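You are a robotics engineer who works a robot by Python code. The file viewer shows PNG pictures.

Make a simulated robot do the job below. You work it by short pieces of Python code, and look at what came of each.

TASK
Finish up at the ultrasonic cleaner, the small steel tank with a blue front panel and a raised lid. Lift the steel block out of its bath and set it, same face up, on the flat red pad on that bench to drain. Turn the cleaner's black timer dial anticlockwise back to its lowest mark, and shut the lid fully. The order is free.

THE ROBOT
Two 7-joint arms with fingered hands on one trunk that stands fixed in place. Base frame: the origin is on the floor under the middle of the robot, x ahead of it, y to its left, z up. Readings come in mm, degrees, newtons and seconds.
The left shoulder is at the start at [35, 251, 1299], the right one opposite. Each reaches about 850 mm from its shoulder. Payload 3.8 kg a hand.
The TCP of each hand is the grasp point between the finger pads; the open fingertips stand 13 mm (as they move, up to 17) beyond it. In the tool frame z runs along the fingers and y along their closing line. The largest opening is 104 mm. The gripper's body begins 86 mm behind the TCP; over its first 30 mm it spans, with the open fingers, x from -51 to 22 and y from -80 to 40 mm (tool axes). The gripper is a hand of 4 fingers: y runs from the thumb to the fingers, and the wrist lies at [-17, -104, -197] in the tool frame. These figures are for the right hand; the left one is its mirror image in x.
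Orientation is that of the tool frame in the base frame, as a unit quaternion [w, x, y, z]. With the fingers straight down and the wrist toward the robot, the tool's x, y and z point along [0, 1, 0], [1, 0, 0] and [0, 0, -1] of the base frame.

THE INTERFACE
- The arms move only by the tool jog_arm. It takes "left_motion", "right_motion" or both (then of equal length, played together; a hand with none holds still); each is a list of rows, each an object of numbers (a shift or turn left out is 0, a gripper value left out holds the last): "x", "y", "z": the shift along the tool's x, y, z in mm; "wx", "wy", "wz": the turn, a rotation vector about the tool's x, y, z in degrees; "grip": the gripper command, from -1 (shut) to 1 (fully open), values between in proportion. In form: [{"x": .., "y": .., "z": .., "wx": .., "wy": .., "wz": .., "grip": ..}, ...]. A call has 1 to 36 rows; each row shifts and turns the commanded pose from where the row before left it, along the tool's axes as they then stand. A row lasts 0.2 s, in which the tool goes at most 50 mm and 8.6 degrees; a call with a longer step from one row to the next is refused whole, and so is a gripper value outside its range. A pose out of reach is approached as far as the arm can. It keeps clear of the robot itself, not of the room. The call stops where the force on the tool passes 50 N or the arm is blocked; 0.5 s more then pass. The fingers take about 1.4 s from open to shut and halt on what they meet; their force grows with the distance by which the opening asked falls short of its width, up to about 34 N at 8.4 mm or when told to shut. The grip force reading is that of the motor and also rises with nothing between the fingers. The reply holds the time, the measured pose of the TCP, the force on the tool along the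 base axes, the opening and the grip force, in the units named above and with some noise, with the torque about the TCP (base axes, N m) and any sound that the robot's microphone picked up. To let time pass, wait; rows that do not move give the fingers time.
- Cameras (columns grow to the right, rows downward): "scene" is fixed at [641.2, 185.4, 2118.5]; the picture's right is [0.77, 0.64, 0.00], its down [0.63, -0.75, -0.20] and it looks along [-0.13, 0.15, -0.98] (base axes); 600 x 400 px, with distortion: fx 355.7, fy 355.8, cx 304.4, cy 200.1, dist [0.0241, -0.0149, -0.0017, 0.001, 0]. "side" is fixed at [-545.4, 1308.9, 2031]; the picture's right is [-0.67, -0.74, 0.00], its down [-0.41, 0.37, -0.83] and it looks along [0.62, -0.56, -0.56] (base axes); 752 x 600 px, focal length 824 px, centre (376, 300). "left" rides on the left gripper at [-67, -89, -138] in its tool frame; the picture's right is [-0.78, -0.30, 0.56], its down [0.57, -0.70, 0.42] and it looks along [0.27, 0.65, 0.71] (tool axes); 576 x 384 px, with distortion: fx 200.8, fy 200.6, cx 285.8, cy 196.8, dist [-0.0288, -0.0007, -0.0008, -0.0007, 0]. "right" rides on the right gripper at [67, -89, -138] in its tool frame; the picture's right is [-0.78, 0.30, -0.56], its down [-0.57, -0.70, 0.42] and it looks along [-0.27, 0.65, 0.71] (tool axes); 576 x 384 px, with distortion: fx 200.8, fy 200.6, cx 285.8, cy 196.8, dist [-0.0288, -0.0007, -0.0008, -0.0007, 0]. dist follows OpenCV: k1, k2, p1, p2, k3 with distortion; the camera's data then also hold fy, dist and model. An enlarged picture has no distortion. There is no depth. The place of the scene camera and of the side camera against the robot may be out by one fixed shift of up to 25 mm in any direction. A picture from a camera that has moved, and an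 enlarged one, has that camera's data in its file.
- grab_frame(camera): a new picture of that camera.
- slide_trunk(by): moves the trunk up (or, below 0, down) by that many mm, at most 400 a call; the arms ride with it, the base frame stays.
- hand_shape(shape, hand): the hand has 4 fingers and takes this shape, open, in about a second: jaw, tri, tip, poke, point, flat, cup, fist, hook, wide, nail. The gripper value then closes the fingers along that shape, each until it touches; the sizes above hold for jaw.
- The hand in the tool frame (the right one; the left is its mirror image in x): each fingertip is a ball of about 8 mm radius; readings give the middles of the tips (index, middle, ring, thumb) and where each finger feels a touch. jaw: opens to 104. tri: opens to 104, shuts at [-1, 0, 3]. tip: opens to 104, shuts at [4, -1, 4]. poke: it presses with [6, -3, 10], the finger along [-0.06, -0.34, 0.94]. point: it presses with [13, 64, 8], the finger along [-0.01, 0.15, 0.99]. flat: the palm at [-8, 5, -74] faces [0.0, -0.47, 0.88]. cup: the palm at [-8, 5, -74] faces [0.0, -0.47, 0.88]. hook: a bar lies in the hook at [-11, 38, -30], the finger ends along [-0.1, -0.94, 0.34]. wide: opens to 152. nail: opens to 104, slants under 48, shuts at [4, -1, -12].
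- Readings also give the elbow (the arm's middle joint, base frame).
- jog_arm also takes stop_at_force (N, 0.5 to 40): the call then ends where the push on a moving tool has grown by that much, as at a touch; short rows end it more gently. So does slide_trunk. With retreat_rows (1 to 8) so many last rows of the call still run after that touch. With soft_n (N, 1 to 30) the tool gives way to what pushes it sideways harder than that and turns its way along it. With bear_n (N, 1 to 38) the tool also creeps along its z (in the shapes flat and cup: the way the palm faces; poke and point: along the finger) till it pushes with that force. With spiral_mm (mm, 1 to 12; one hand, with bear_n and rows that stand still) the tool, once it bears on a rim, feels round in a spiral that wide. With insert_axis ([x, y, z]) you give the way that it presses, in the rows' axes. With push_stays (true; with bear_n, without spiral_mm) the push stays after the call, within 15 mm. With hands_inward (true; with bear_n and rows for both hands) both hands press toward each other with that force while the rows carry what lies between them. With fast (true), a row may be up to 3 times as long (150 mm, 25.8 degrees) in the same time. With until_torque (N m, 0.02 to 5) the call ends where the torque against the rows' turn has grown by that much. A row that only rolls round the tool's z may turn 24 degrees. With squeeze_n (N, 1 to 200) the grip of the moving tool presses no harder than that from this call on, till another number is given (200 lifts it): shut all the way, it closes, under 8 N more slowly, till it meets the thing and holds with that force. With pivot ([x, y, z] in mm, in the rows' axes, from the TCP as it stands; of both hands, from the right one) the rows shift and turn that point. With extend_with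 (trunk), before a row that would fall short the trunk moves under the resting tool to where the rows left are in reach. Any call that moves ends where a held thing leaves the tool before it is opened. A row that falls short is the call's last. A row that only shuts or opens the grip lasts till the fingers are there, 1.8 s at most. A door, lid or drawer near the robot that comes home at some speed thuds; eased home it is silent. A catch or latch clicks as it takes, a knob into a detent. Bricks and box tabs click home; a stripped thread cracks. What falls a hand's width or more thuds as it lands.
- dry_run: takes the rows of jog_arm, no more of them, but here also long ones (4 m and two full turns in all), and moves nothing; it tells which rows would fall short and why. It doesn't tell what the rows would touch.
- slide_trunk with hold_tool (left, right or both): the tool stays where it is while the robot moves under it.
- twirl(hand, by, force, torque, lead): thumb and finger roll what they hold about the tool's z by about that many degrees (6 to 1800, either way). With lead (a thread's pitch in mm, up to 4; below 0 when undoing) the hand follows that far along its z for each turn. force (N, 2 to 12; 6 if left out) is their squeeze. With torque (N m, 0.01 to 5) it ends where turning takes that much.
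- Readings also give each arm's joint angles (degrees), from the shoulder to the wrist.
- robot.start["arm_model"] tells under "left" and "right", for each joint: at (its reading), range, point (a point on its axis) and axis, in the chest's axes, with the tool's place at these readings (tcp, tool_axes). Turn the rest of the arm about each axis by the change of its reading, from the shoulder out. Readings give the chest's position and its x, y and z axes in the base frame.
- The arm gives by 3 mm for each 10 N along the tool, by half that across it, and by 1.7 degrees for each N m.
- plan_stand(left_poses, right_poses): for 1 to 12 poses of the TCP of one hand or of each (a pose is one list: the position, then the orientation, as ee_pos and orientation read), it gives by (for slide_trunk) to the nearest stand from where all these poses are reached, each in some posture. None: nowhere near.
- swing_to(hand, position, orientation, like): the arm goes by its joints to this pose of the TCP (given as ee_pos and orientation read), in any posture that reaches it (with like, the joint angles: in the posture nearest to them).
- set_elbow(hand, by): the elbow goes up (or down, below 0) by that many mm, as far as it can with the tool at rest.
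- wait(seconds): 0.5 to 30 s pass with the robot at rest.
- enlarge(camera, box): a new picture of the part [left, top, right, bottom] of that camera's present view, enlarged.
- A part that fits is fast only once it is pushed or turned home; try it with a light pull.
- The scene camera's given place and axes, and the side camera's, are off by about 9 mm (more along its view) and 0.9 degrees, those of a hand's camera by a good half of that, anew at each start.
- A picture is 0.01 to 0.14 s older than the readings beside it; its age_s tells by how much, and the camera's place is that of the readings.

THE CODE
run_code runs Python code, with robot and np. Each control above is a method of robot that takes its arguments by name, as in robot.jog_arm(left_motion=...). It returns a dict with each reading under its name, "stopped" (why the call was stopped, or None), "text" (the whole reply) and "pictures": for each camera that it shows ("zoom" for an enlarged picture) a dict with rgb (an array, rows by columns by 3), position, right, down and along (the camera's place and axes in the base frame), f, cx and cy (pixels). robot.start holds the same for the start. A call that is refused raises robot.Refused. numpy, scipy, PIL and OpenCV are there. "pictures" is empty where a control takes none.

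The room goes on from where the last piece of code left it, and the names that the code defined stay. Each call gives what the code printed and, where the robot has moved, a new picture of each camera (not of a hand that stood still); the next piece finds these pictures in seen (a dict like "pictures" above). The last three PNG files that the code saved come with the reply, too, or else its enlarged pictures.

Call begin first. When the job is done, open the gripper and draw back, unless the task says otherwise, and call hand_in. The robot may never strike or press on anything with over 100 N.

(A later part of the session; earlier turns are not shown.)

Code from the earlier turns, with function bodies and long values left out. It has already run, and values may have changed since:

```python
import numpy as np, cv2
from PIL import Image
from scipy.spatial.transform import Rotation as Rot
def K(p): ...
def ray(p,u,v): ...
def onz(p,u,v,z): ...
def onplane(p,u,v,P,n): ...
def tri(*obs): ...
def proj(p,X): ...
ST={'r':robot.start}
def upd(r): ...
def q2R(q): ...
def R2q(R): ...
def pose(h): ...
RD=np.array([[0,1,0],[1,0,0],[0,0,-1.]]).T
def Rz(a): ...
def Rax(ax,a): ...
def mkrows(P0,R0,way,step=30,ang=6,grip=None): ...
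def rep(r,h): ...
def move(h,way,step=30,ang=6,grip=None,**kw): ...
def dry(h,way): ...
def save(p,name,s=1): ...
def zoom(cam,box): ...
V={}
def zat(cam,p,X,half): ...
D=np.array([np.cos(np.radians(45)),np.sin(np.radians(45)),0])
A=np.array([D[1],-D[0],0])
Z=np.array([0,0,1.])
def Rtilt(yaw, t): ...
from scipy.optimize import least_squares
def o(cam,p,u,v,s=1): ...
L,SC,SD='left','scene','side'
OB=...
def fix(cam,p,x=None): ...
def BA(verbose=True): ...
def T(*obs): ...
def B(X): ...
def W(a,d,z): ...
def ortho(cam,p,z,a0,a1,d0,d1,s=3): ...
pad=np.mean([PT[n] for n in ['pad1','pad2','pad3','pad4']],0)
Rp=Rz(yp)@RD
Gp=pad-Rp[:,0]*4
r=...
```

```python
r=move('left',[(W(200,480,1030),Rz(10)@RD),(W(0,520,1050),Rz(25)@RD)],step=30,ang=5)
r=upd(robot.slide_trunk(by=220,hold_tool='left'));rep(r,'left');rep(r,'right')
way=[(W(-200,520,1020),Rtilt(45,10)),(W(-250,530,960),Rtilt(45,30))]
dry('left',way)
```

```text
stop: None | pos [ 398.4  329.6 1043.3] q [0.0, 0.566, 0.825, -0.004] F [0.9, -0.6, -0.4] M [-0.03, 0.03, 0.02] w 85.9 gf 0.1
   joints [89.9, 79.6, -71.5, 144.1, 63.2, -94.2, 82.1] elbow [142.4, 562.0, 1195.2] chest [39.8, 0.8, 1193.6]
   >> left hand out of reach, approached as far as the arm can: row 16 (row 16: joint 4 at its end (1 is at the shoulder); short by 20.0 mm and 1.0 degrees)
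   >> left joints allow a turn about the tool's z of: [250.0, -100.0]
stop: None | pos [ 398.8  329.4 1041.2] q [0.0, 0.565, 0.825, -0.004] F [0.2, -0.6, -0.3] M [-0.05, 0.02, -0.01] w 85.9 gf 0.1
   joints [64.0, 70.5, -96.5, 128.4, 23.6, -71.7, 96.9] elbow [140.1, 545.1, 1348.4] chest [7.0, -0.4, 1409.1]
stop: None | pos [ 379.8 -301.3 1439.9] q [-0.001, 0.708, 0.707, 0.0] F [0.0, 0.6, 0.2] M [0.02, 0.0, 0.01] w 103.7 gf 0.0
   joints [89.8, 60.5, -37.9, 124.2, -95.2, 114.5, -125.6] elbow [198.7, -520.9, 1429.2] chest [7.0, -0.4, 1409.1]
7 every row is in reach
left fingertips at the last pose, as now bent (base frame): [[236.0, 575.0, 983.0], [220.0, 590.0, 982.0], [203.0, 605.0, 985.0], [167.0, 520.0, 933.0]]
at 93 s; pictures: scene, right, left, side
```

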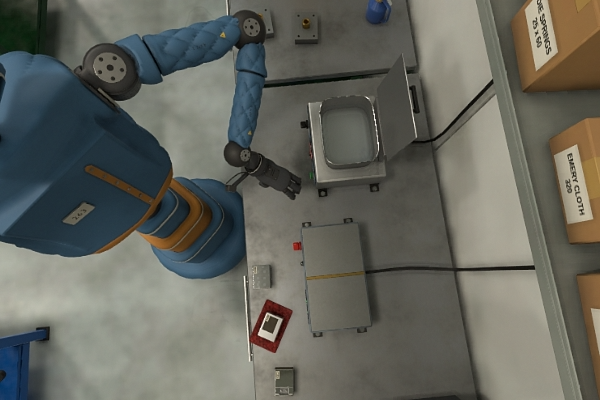

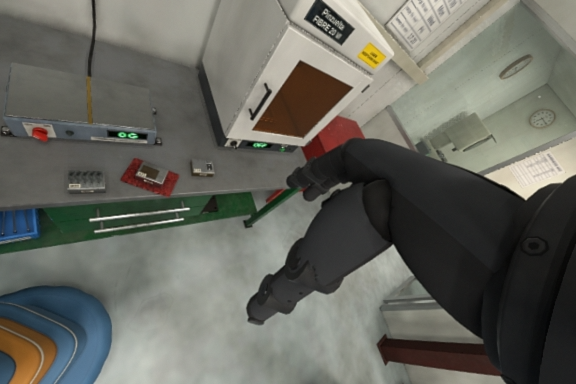

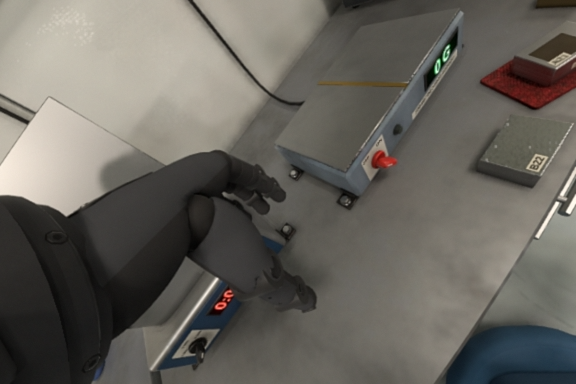

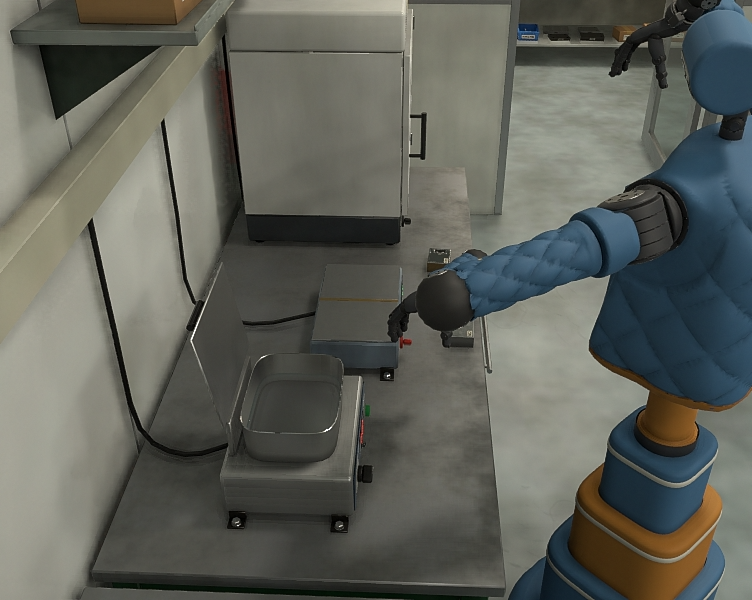

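```python
V['g0']=robot.grab_frame(camera='left')['pictures']['left']
V['g0_z']=zoom('left',[150,315,250,380])
sc=robot.grab_frame(camera='scene')['pictures']['scene']
print('green table leg foot',onz(fix(SC,sc),54,92,0),'blue',onz(fix(SC,sc),44,334,0))
r=move('left',[(W(-200,510,1020),Rtilt(45,10)),(W(-260,520,960),Rtilt(45,30))],step=25,ang=5)
V['g']=robot.grab_frame(camera='left')['pictures']['left']
V['g_z']=zat('left',V['g'],W(-211,625,910),40)
save(V['g0_z'],'1.png',2);save(V['g_z'],'2.png',2)
```

```text
green table leg foot [-1357.7    39.1     0. ] blue [ -297.5 -1008.5     0. ]
stop: None | pos [182.9 550.4 960. ] q [0.097, 0.37, 0.893, 0.236] F [0.6, -1.1, 0.2] M [0.04, 0.01, -0.03] w 85.9 gf 0.1
   joints [32.5, 82.8, -121.9, 117.1, -37.1, -92.5, 158.7] elbow [43.7, 568.0, 1345.5] chest [6.1, 0.6, 1410.0]
   >> left joints allow a turn about the tool's z of: [190.0, -20.0]
at 97 s; pictures: scene, left, side, 1.png, 2.png
```

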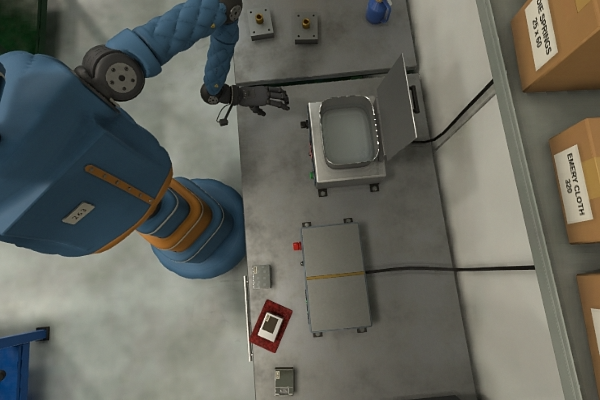

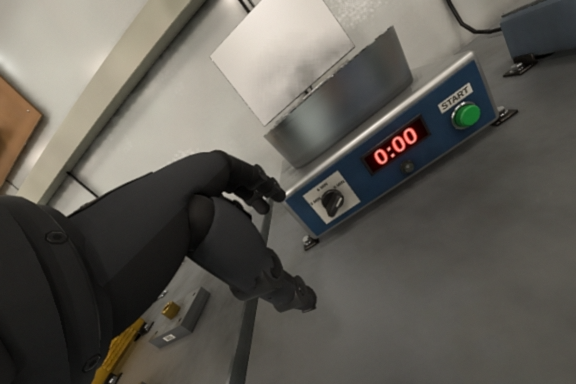

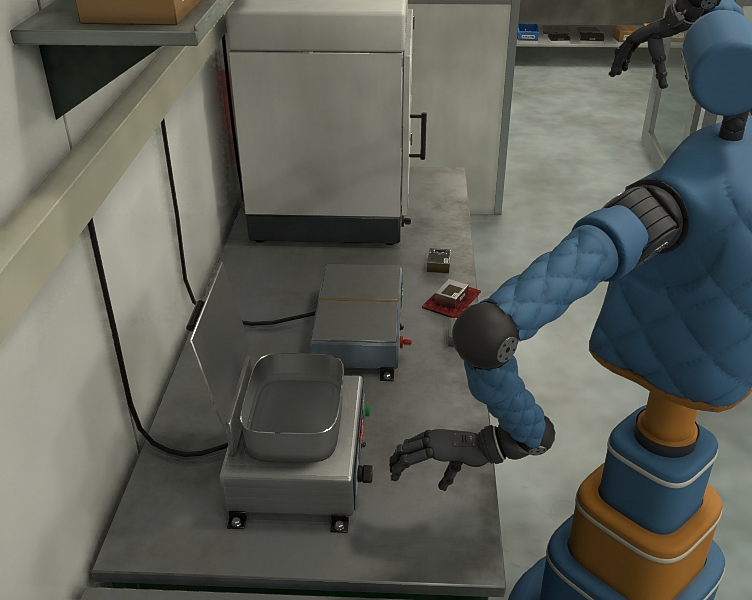

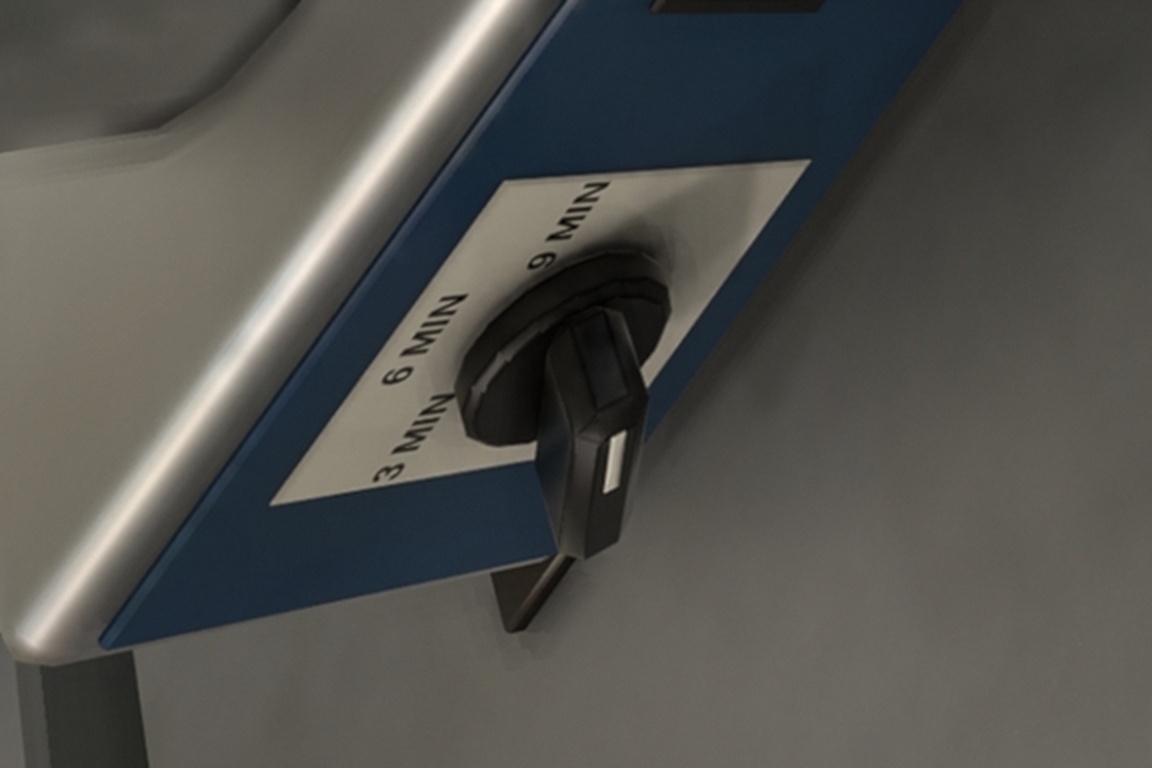

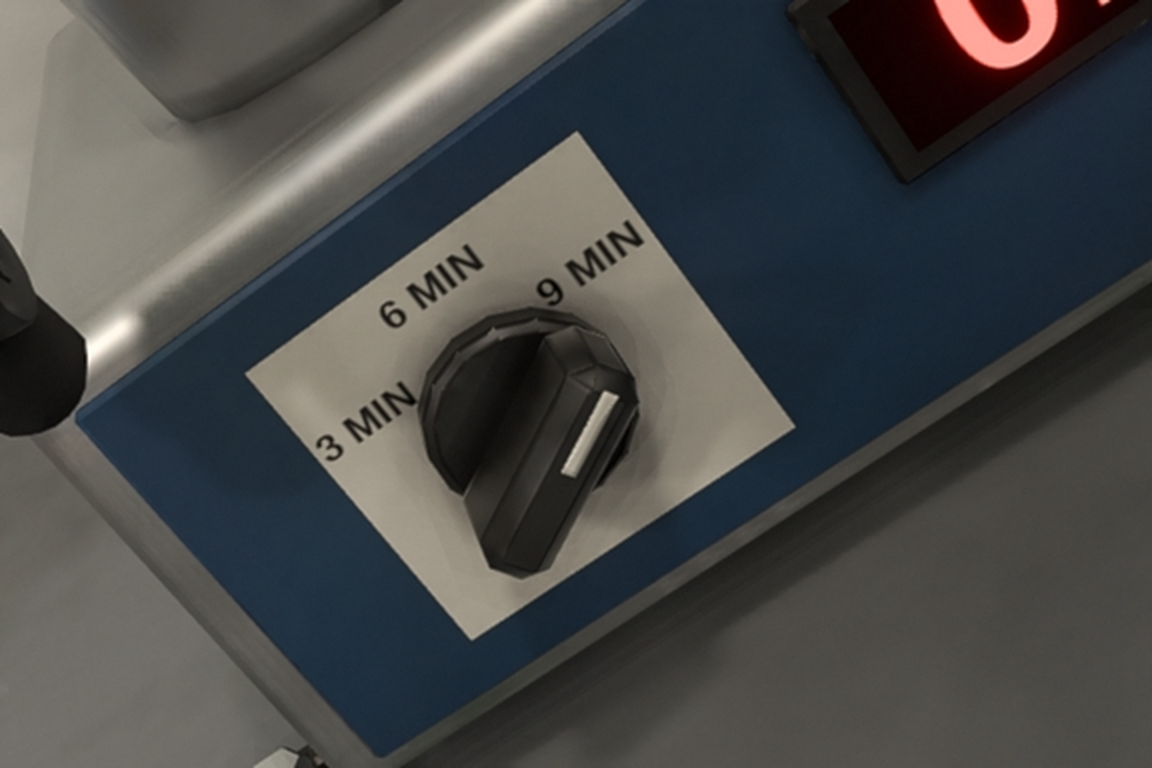

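```python
g0,g=V['g0_z'],V['g_z']
OB['lab_tl']=[o(L,g0,271,505,2),o(L,g,245,374,2)]
OB['lab_tr']=[o(L,g0,503,181,2),o(L,g,577,131,2)]
OB['lab_br']=[o(L,g0,811,159,2),o(L,g,795,426,2)]
OB['mark_out']=[o(L,g0,620,432,2),o(L,g,611,394,2),o(L,V['c_z3'],622,553,2)]
OB['mark_in']=[o(L,g0,609,492,2),o(L,g,567,475,2)]
OB['pan_tl']=[o(L,g0,107,648,2),o(L,g,78,418,2),o(L,V['c_z3'],150,561,2)]
OB['t6']=[o(L,g0,398,376,2),o(L,g,393,315,2)]
PT=BA()
for n in ['lab_tl','lab_tr','lab_br','mark_out','mark_in','pan_tl','t6','cb_front','lidn','lidf']: print(n,B(PT[n]))
def front(cam,p,d,a0,a1,z0,z1,s=8):
    q=fix(cam,p)
    aa,zz=np.meshgrid(np.arange(a0,a1,1/s),np.arange(z1,z0,-1/s))
    X=aa[...,None]*A+d*D+zz[...,None]*Z
    uv=proj(q,X.reshape(-1,3)).reshape(aa.shape+(2,)).astype(np.float32)
    im=cv2.remap(np.array(p['rgb']).astype(np.uint8),uv[...,0],uv[...,1],cv2.INTER_CUBIC)
    im=np.clip(255*(im/255.)**0.7,0,255).astype(np.uint8)
    for a_ in range(int(np.ceil(a0/10)*10),int(a1),10):
        x=int((a_-a0)*s);cv2.line(im,(x,0),(x,8),(255,255,0),1);cv2.putText(im,str(a_),(x-14,20),0,0.4,(255,255,0))
    for d_ in range(int(np.ceil(z0/10)*10),int(z1),10):
        y=int((z1-d_)*s);cv2.line(im,(0,y),(8,y),(255,255,0),1);cv2.putText(im,str(d_),(10,y+4),0,0.4,(255,255,0))
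    return im
dl=np.mean([B(PT[n])[1] for n in ['lab_tl','lab_tr','lab_br']]);dm=B(PT['mark_out'])[1]
Image.fromarray(np.hstack([front(L,g,dl,-255,-170,860,945),front(L,g,dm,-255,-170,860,945)])).save('1.png')
kz=(PT['lab_tl'][2]+PT['lab_br'][2])/2
Image.fromarray(ortho(L,V['c_z3'],kz,-260,-160,590,660,8)).save('2.png')
```

```text
rms 0.8379238576328336
left [4.77, 1.13, 1.65, 0.4, 0.11, 0.43] [1.64, 1.13, 1.24, 0.11, 0.1, 0.09]
right [0.22, 3.04, 4.13, -0.28, 0.19, -0.48] [3.3, 4.16, 4.23, 0.36, 0.31, 0.37]
scene [-10.76, -4.59, -0.65, 0.42, -0.2, 0.56] [7.31, 6.94, 2.81, 0.31, 0.35, 0.14]
side [-0.04, 5.57, -0.91, 0.37, -0.14, 0.12] [5.13, 5.77, 5.19, 0.17, 0.16, 0.23]
P1 [464.3 612.9 988.5] sd [0.7 0.6 2.6] res [0.7, 0.8, 0.5, 0.3, 1.4]
P2 [444.8 568.1 988.5] sd [0.6 0.6 2.6] res [0.3, 0.6, 0.2, 0.1, 0.6]
P3 [408.9 583.5 989.1] sd [0.6 0.5 2.6] res [0.1, 0.5, 0.7, 0.2, 0.5, 1.7]
B1 [479.4 613.4 988.3] sd [0.7 0.7 2.6] res [1.4, 1.2, 0.1, 0.1]
B2 [448.3 541.9 988. ] sd [0.7 0.6 2.6] res [1.2, 1.5, 1.0, 0.2, 0.8, 1.1]
B3 [394.7 564.6 987.4] sd [0.7 0.6 2.7] res [1.8, 2.9, 0.5, 0.1]
B4 [426.1 636.6 987.8] sd [0.7 0.6 2.6] res [1.3, 0.9, 0.2, 0.4]
sb_back [629.3 423.7 851.8] sd [2.1 1.  4. ] res [1.1, 2.5, 1.1]
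sb_front [522.9 315.1 850.4] sd [1.3 1.1 2.9] res [2.5, 1.0, 0.8, 0.2]
st_back [657.1 423.3 927.8] sd [2.3 1.1 3.8] res [1.4, 1.8, 0.7, 2.4]
cb_front [493.3 443.7 847.9] sd [1.2 1.1 3.9] res [0.6, 0.3, 1.2]
cb_back [628.5 577.4 853.6] sd [1.6 2.2 5.7] res [0.1, 0.1]
pad1 [577.8  31.4 852. ] sd [1.4 0.9 3.1] res [1.8, 4.2, 0.6, 1.4, 0.4]
pad2 [672.3  58.6 850.2] sd [1.7 1.  3. ] res [1.0, 0.2, 2.2, 2.6, 0.1]
pad3 [714.1 -84.1 849.9] sd [2.1 1.3 3.4] res [0.3, 0.5, 1.6, 1.8, 0.2]
pad4 [ 620.1 -110.3  850.9] sd [1.8 1.4 3.4] res [0.2, 0.9, 1.6, 3.0, 0.5]
lidn [ 454.7  813.1 1233.5] sd [1.1 1.1 2.3] res [0.5, 0.2, 1.3, 1.1]
lidf [ 630.4  639.4 1233.2] sd [1.6 1.1 2.2] res [0.3, 0.3, 0.9, 0.7]
B22lab [484.9  81.9 874.2] sd [1.6 1.4 3.3] res [0.4, 1.2, 1.6]
C23lab [ 758.8 -123.   872. ] sd [2.4 1.6 3.4] res [1.5, 2.4, 0.5, 0.5]
lab_tl [273.1 618.1 937.7] sd [0.8 1.7 1.6] res [0.7, 1.4]
lab_tr [314.5 577.6 937.2] sd [0.9 1.3 1.7] res [0.7, 1.1]
lab_br [314.5 577.6 878.9] sd [0.9 1.3 1.7] res [0.4, 0.5]
mark_out [284.5 571.6 913.8] sd [1.1 0.8 1.7] res [9.3, 0.8, 3.7]
mark_in [274.3 576.5 909.6] sd [0.8 1.4 1.6] res [0.3, 0.5]
pan_tl [258.1 638.7 946.4] sd [1.1 1.  1.7] res [8.5, 2.8, 3.9]
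t6 [288.9 602.5 931.4] sd [0.8 1.5 1.6] res [0.7, 1.2]
lab_tl [-244.   630.2  937.7]
lab_tr [-186.   630.8  937.2]
lab_br [-186.   630.8  878.9]
mark_out [-203.   605.4  913.8]
mark_in [-213.7  601.6  909.6]
pan_tl [-269.1  634.1  946.4]
t6 [-221.8  630.3  931.4]
cb_front [ 35.1 662.6 847.9]
lidn [-253.4  896.4 1233.5]
lidf [  -6.3  897.9 1233.2]
at 97 s; pictures: 1.png, 2.png
```

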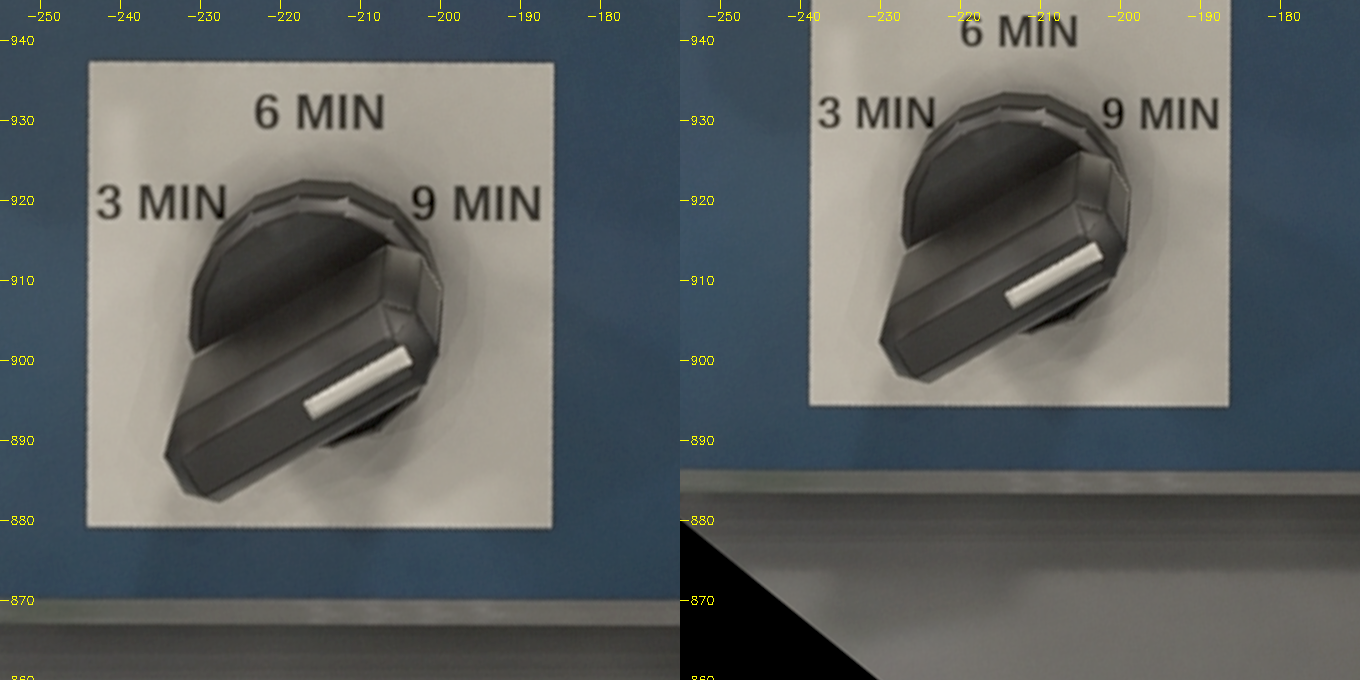

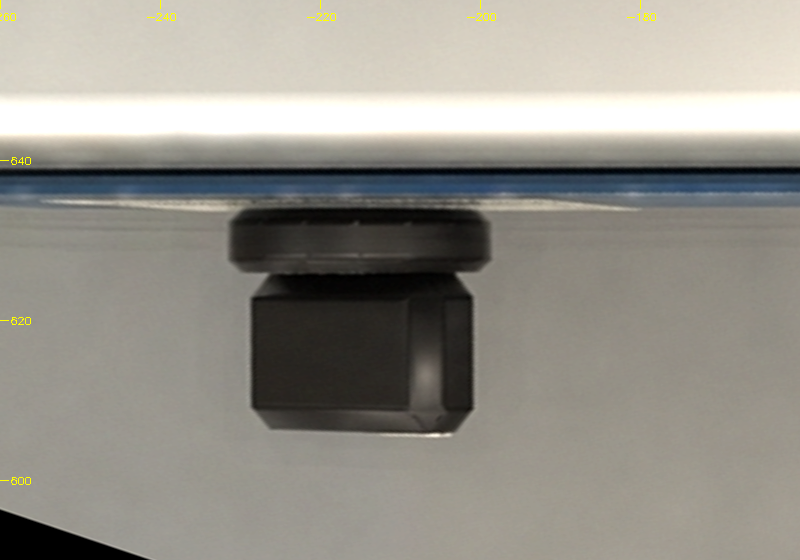

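```python
ims=[]
for sh in ('tip','tri','jaw'):
    r=upd(robot.hand_shape(shape=sh,hand='left'))
    for wdt in (30,10):
        r=upd(robot.jog_arm(left_motion=[{'grip':wdt/52-1}]))
        print(sh,r['left_width'],r['left_fingertips'])
    zz=zoom('side',[380,405,520,505]);ims.append(zz['rgb'])
    zl=zoom('left',[130,120,370,330]);ims.append(cv2.resize(np.array(zl['rgb']),(900,600)))
rowsim=[np.hstack([ims[2*i],ims[2*i+1]]) for i in range(3)]
Image.fromarray(np.clip(255*(np.vstack(rowsim)/255.)**0.7,0,255).astype(np.uint8)).resize((1239,1350)).save('1.png')
```

```text
tip 26.5 [[-8.3, 15.7, 2.6], [10.7, -3.9, -45.9], [30.2, -6.4, -54.4], [-0.1, -19.7, 2.2]]
tip 10.7 [[-8.3, 11.9, 3.4], [10.7, -3.9, -45.9], [29.5, -6.9, -53.6], [0.2, -13.6, 3.3]]
tri 29.4 [[-9.6, 21.0, 2.9], [10.1, 22.4, 4.0], [29.5, -6.9, -53.6], [-0.4, -21.3, 2.6]]
tri 7.5 [[-7.8, 11.9, 3.6], [11.2, 12.4, 4.5], [29.5, -6.9, -53.6], [0.2, -12.1, 3.0]]
jaw 30.6 [[-8.6, 22.5, 3.9], [11.9, 22.9, 3.8], [30.8, 23.6, 1.2], [0.6, -23.2, 1.4]]
jaw 10.8 [[-7.5, 12.5, 4.2], [10.9, 14.1, 4.5], [31.2, 13.7, 0.8], [0.3, -12.0, 2.1]]
at 109 s; pictures: scene, left, side, 1.png
```

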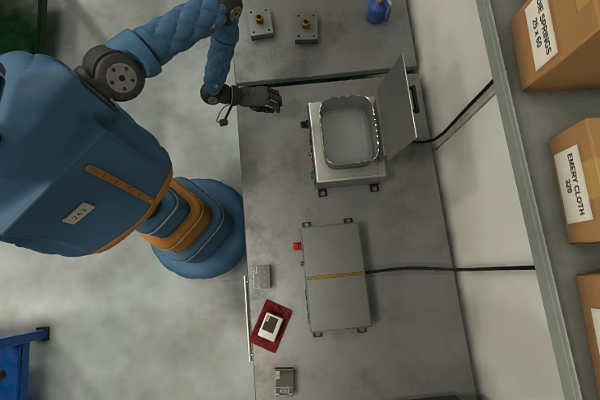

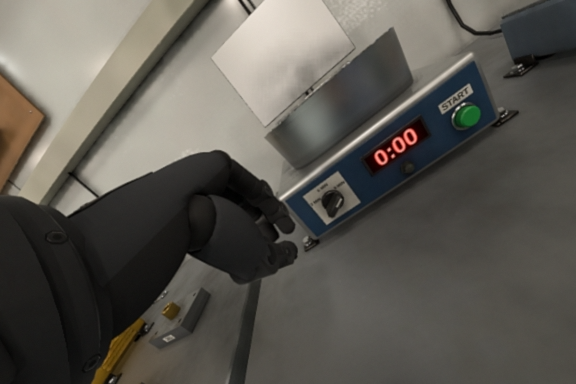

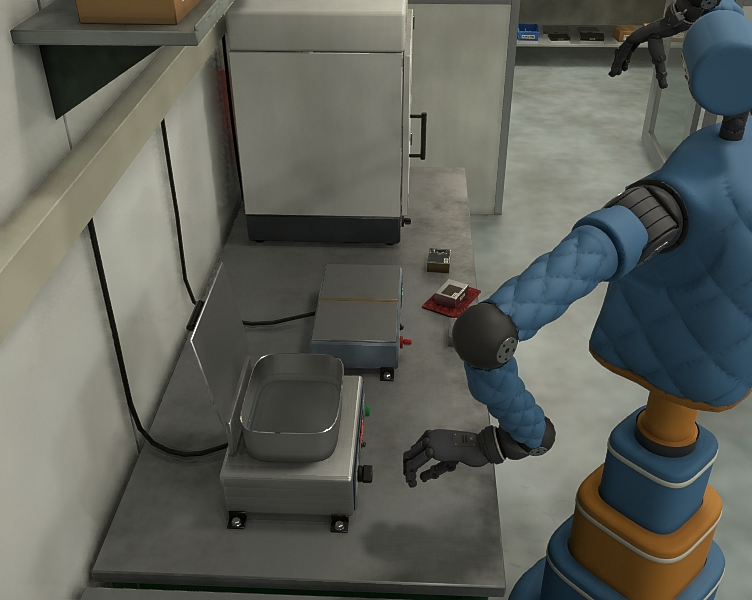

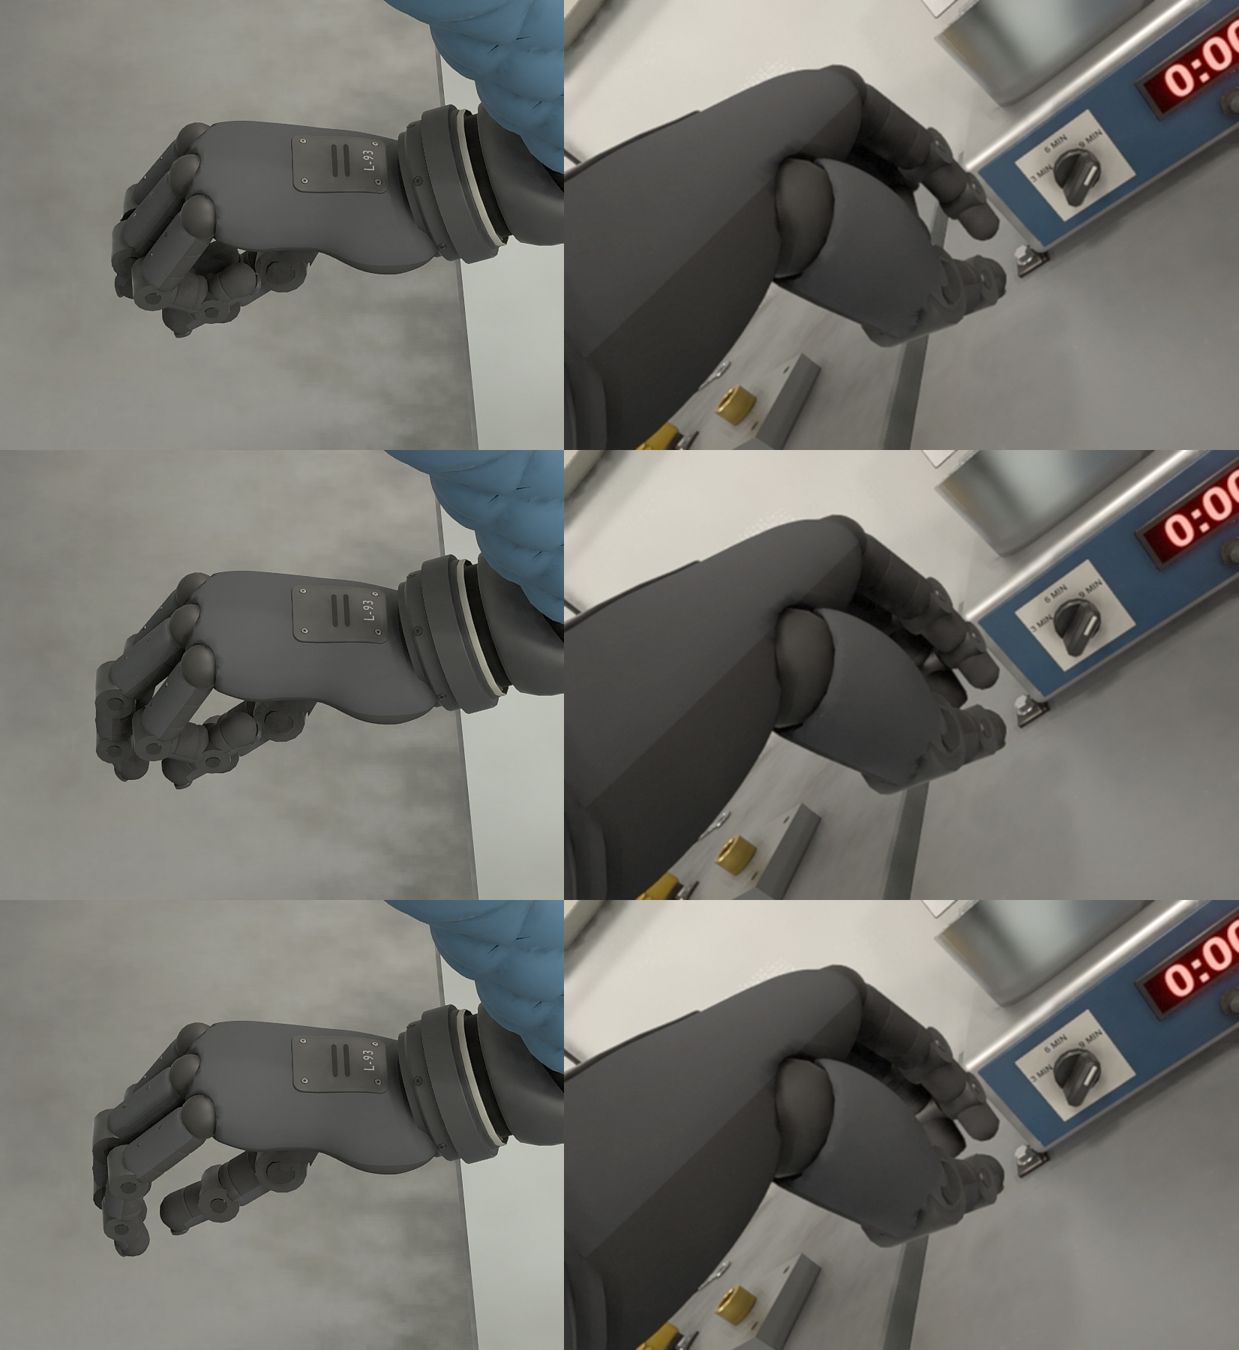

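```python
AM=robot.start['arm_model']
def FK(h,q,r=None,dz=0):
    r=r or ST['r'];m=AM[h]
    C=np.array(r['chest axes']).T;c0=np.array(r['chest position'])+Z*dz
    R=np.eye(3);t=np.zeros(3);pts=[]
    for i in range(7):
        p=np.array(m['point'][i]);pts.append(R@p+t)
        Ri=Rax(m['axis'][i],q[i]-m['at'][i])
        t=R@(p-Ri@p)+t;R=R@Ri
    tcp=R@np.array(m['tcp'])+t;Rt=R@np.array(m['tool_axes']).T
    return C@tcp+c0,C@Rt,np.array(pts)@C.T+c0
r=ST['r'];f=FK('left',r['left_joint angles']);print(f[0],r['left_ee_pos'],np.degrees(Rot.from_matrix(f[1].T@pose('left')[1]).as_rotvec()),f[2][3],r['left_elbow'])
def IK(h,P,R,q0,dz=0,wq=0.02):
    rg=np.array(AM[h]['range']);q0=np.clip(q0,rg[:,0]+1.01,rg[:,1]-1.01)
    def res(q):
        p,Rr,_=FK(h,q,dz=dz)
        mg=np.minimum(q-rg[:,0],rg[:,1]-q)
        return np.r_[p-P,5*np.degrees(Rot.from_matrix(R.T@Rr).as_rotvec()),wq*(q-q0),0.15*np.maximum(0,25-mg)]
    s=least_squares(res,q0,bounds=(rg[:,0]+1,rg[:,1]-1))
    return s.x,np.linalg.norm(s.fun[:6])
KN=W(-215,613.5,909.5)
def Rk(th,tau,sig):
    p=np.sin(np.radians(th))*A+np.cos(np.radians(th))*Z
    y=np.sin(np.radians(th-90))*A+np.cos(np.radians(th-90))*Z
    z=np.cos(np.radians(tau))*D-np.sin(np.radians(tau))*p
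    R=np.c_[np.cross(y,z),y,z]
    return R@Rax([1,0,0],sig)
HM=dict(idx=(-8,14,3.5,8.5),mid=(11,14,4,8.5),th=(0,-14,3,8.5),idip=(-9,27,-8,10.5),mdip=(11,27,-8,10.5),ipip=(-10,38,-32,11),mpip=(11,38,-32,11),
 rpip=(33,20,-30,11),rdip=(31,-2,-35,10),rk=(36,25,-78,14),ik=(-10,25,-75,14),tip=(0,-30,-15,12),tmp=(0,-48,-42,15),tb=(0,-60,-85,22),pb=(35,-45,-115,20),fl=(17,-71,-153,42),wr=(17,-104,-197,45),cam=(-67,-89,-138,20))
def clear(P,R):
    o1=[];o2=[]
    for n,(x,y,z,rad) in HM.items():
        X=B(P+R@[x,y,z]);o1.append((round(X[2]-rad-852),n))
        if n not in('idx','mid','th'):
            o2.append((round(np.linalg.norm([max(0,-280-X[0],X[0]-15),max(0,631-X[1]),max(0,X[2]-958)])-rad),n))
    return min(o1),min(o2)
for tau in (30,40,50):
  for sig in (0,8,15):
    print(tau,sig,[clear(KN-Rk(th,tau,sig)@[1,0,3.5],Rk(th,tau,sig)) for th in (60,0,-60)])
```

```text
[181.3 549.8 963.3] [182.9, 550.4, 959.9] [0.2 0.  0.1] [  45.  566. 1346.] [46.2, 565.2, 1346.1]
30 0 [((-34, 'wr'), (12, 'idip')), ((36, 'rpip'), (12, 'idip')), ((18, 'mpip'), (12, 'idip'))]
30 8 [((-6, 'wr'), (9, 'idip')), ((34, 'rpip'), (9, 'idip')), ((13, 'mpip'), (9, 'idip'))]
30 15 [((19, 'wr'), (6, 'idip')), ((32, 'rpip'), (6, 'idip')), ((7, 'rk'), (6, 'idip'))]
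40 0 [((-19, 'wr'), (9, 'idip')), ((41, 'mid'), (9, 'idip')), ((21, 'mpip'), (9, 'idip'))]
40 8 [((10, 'wr'), (6, 'idip')), ((40, 'mid'), (6, 'idip')), ((15, 'mpip'), (6, 'idip'))]
40 15 [((31, 'tmp'), (4, 'idip')), ((39, 'mid'), (4, 'idip')), ((11, 'mpip'), (4, 'idip'))]
50 0 [((-6, 'wr'), (7, 'idip')), ((42, 'mid'), (7, 'idip')), ((24, 'mpip'), (7, 'idip'))]
50 8 [((24, 'wr'), (4, 'idip')), ((41, 'mid'), (4, 'idip')), ((18, 'mpip'), (4, 'idip'))]
50 15 [((34, 'tmp'), (2, 'idip')), ((39, 'mid'), (2, 'idip')), ((13, 'mpip'), (2, 'idip'))]
at 109 s; pictures: none, as the robot has not moved
```

```python
TAU,SIG=42,10
def Pk(th,sig=SIG,back=0):
    R=Rk(th,TAU,sig);return KN-R@np.array([1,0,3.5])-D*back,R
rng=np.random.default_rng(0)
rg=np.array(AM['left']['range'])
for dz in (0,-100):
    sols=[]
    for k in range(14):
        q0=rg[:,0]+rng.random(7)*(rg[:,1]-rg[:,0]);q0[1]=rng.uniform(0,80);q0[0]=rng.uniform(-40,60)
        q,e=IK('left',*Pk(60),q0,dz=dz,wq=0.005)
        if e>1.5: continue
        path=[q];es=[e]
        for th in (40,20,0,-20,-40,-65):
            q,e=IK('left',*Pk(th),q,dz=dz);path.append(q);es.append(e)
        if max(es)<2.5:
            print(dz,np.round(path[0]),np.round(path[3]),np.round(path[-1]),'elb',B(FK('left',path[0],dz=dz)[2][3]),B(FK('left',path[-1],dz=dz)[2][3]),round(max(es),1))
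```

```text
0 [ -4.  13.  -1.  62. -81. -90. 143.] [-21.  12.  19. 100. -35. -64. 147.] [-40.  32.  20.  90.  50. -13. 147.] elb [-208.7  250.4 1096. ] [-396.5  209.2 1190.1] 0.0
0 [ -4.  13.  -0.  62. -81. -90. 143.] [-21.  12.  19. 100. -35. -64. 147.] [-40.  32.  20.  90.  50. -13. 147.] elb [-207.9  249.5 1095.7] [-396.5  209.2 1190.1] 0.0
0 [  47.  -11.  132.   62.  131.  -62. -161.] [ 60. -12. 134.  99.  35. -29. -31.] [ 39.   1. 123.  90.  14. -85.  44.] elb [  21.3  318.6 1174.2] [ -50.3  345.4 1147.4] 0.1
0 [  48.   34. -135.   62.   40. -110. -164.] [  52.   67. -122.  100.   14.  -81. -131.] [  37.   77. -121.   90.  -55.  -48.  -41.] elb [-140.8  443.  1206.4] [-346.   443.  1323.5] 0.1
-100 [-13.  14.   5.  91. -80. -90. 123.] [-21.   9.  27. 119. -29. -75. 129.] [-28.   8.  51. 110.  51. -53. 122.] elb [-248.2  220.7 1000.6] [-303.8  143.9 1024.9] 0.0
-100 [-10.   3.  17.  91. -92. -78. 122.] [-17.   2.  32. 119. -31. -71. 122.] [-22.   4.  56. 110.  49. -59. 116.] elb [-201.1  186.1  989.8] [-269.3  146.7 1009.6] 0.0
-100 [-13.  14.   5.  91. -80. -90. 123.] [-21.   9.  27. 119. -29. -75. 130.] [-28.   8.  51. 110.  51. -53. 122.] elb [-248.4  220.9 1000.6] [-304.   143.9 1025. ] 0.0
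-100 [-12.   8.  11.  91. -87. -83. 122.] [-18.   3.  31. 119. -31. -71. 123.] [-23.   4.  55. 110.  50. -58. 117.] elb [-222.5  199.6  993.3] [-275.   145.9 1011.8] 0.0
-100 [  62.  -19.  135.   91.  120.  -52. -150.] [ 77. -11. 136. 119.  21. -38. -29.] [ 51.   2. 122. 110.   3. -99.  45.] elb [  85.4  321.  1143.5] [ -19.8  386.8 1093.1] 0.1
at 109 s; pictures: none, as the robot has not moved
```

```python
r=upd(robot.hand_shape(shape='tri',hand='left'))
r=upd(robot.jog_arm(left_motion=[{'grip':32/52-1}]))
r=move('left',[(W(-235,525,975),Rk(60,30,15))],step=15,ang=5)
r=upd(robot.slide_trunk(by=-50,hold_tool='left'));rep(r,'left')
r=upd(robot.set_elbow(hand='left',by=-300));rep(r,'left')
P1,R1=Pk(60,back=45)
way=[(P1+Z*10,R1),Pk(60)]+[Pk(th) for th in range(50,-71,-10)]
dry('left',way)
```

```text
stop: None | pos [205.7 537.7 976.3] q [0.238, -0.026, 0.858, 0.455] F [1.4, -0.2, 0.2] M [-0.03, -0.01, 0.02] w 31.0 gf 0.0
   joints [-23.3, 41.4, -31.6, 98.8, -57.4, -115.3, 150.4] elbow [-53.6, 452.4, 1168.4] chest [6.4, 0.4, 1409.0]
   >> left joints allow a turn about the tool's z of: [280.0, -80.0]
stop: None | pos [205.9 537.9 975.9] q [0.239, -0.025, 0.857, 0.456] F [0.1, 0.5, 0.3] M [0.01, 0.0, 0.03] w 31.0 gf 0.1
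   joints [-29.9, 42.1, -23.2, 110.0, -61.8, -115.0, 142.4] elbow [-75.9, 459.7, 1138.3] chest [8.9, -0.5, 1362.8]
stop: None | pos [205.7 536.2 976.2] q [0.239, -0.026, 0.857, 0.456] F [-0.7, 0.0, -0.5] M [0.01, -0.01, 0.05] w 31.0 gf 0.1
   joints [-34.2, 1.2, 12.2, 110.7, -91.7, -71.9, 132.0] elbow [-134.3, 263.5, 1079.7] chest [10.0, -1.2, 1360.5]
   >> left hand out of reach, approached as far as the arm can: row 1
16 every row is in reach
left fingertips at the last pose, as now bent (base frame): [[280.0, 603.0, 889.0], [280.0, 583.0, 885.0], [225.0, 555.0, 913.0], [283.0, 582.0, 933.0]]
at 118 s; pictures: scene, right, left, side
```

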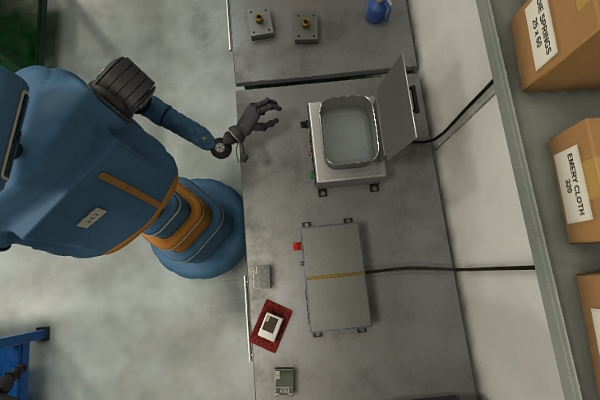

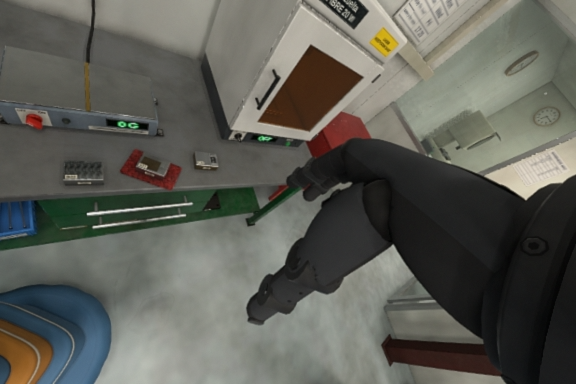

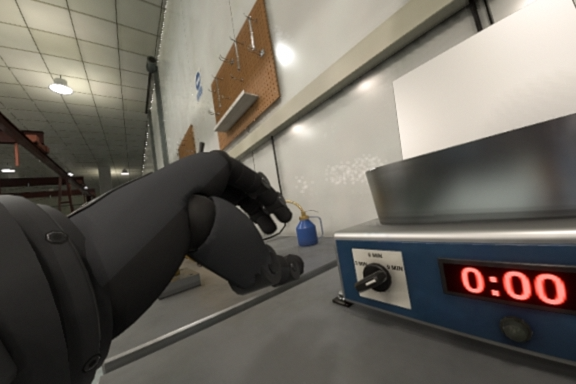

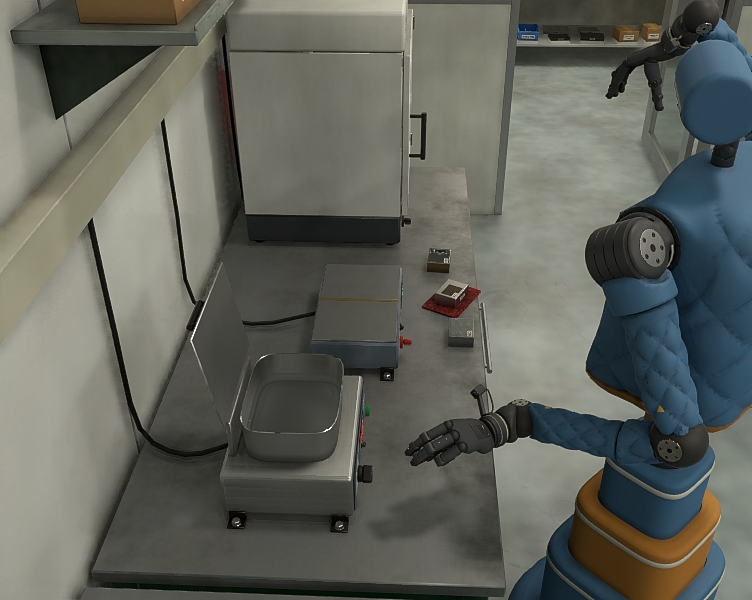

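```python
V['h']=robot.grab_frame(camera='left')['pictures']['left']
V['h_z']=zat('left',V['h'],KN,40)
P1,R1=Pk(60,back=40)
r=move('left',[(P1+Z*25-D*10,R1)],step=12,ang=3)
r=move('left',[(P1,R1)],step=5,stop_at_force=4)
V['i']=robot.grab_frame(camera='left')['pictures']['left']
V['i_z']=zat('left',V['i'],KN-D*10,55)
V['i_s']=zoom('side',[335,420,445,510])
save(V['h_z'],'1.png',2);save(V['i_z'],'2.png',2);save(V['i_s'],'3.png',1)
```

```text
stop: None | pos [246.5 548.3 936.5] q [0.162, -0.099, 0.853, 0.486] F [0.2, 1.0, -0.2] M [-0.03, 0.02, -0.01] w 31.0 gf 0.1
   joints [-17.7, 5.3, 7.9, 93.0, -88.9, -86.9, 127.5] elbow [-47.1, 284.7, 1046.4] chest [10.3, -0.2, 1359.1]
   >> left joints allow a turn about the tool's z of: [210.0, -60.0]
stop: None | pos [254.7 554.4 911.4] q [0.156, -0.102, 0.854, 0.485] F [0.2, 0.8, 0.9] M [0.0, 0.01, 0.02] w 31.0 gf 0.0
   joints [-15.0, 11.4, 1.3, 85.5, -82.6, -93.0, 131.8] elbow [-30.1, 316.1, 1049.1] chest [10.2, -0.1, 1359.0]
   >> left joints allow a turn about the tool's z of: [350.0, -70.0]
at 121 s; pictures: scene, left, side, 1.png, 2.png, 3.png
```

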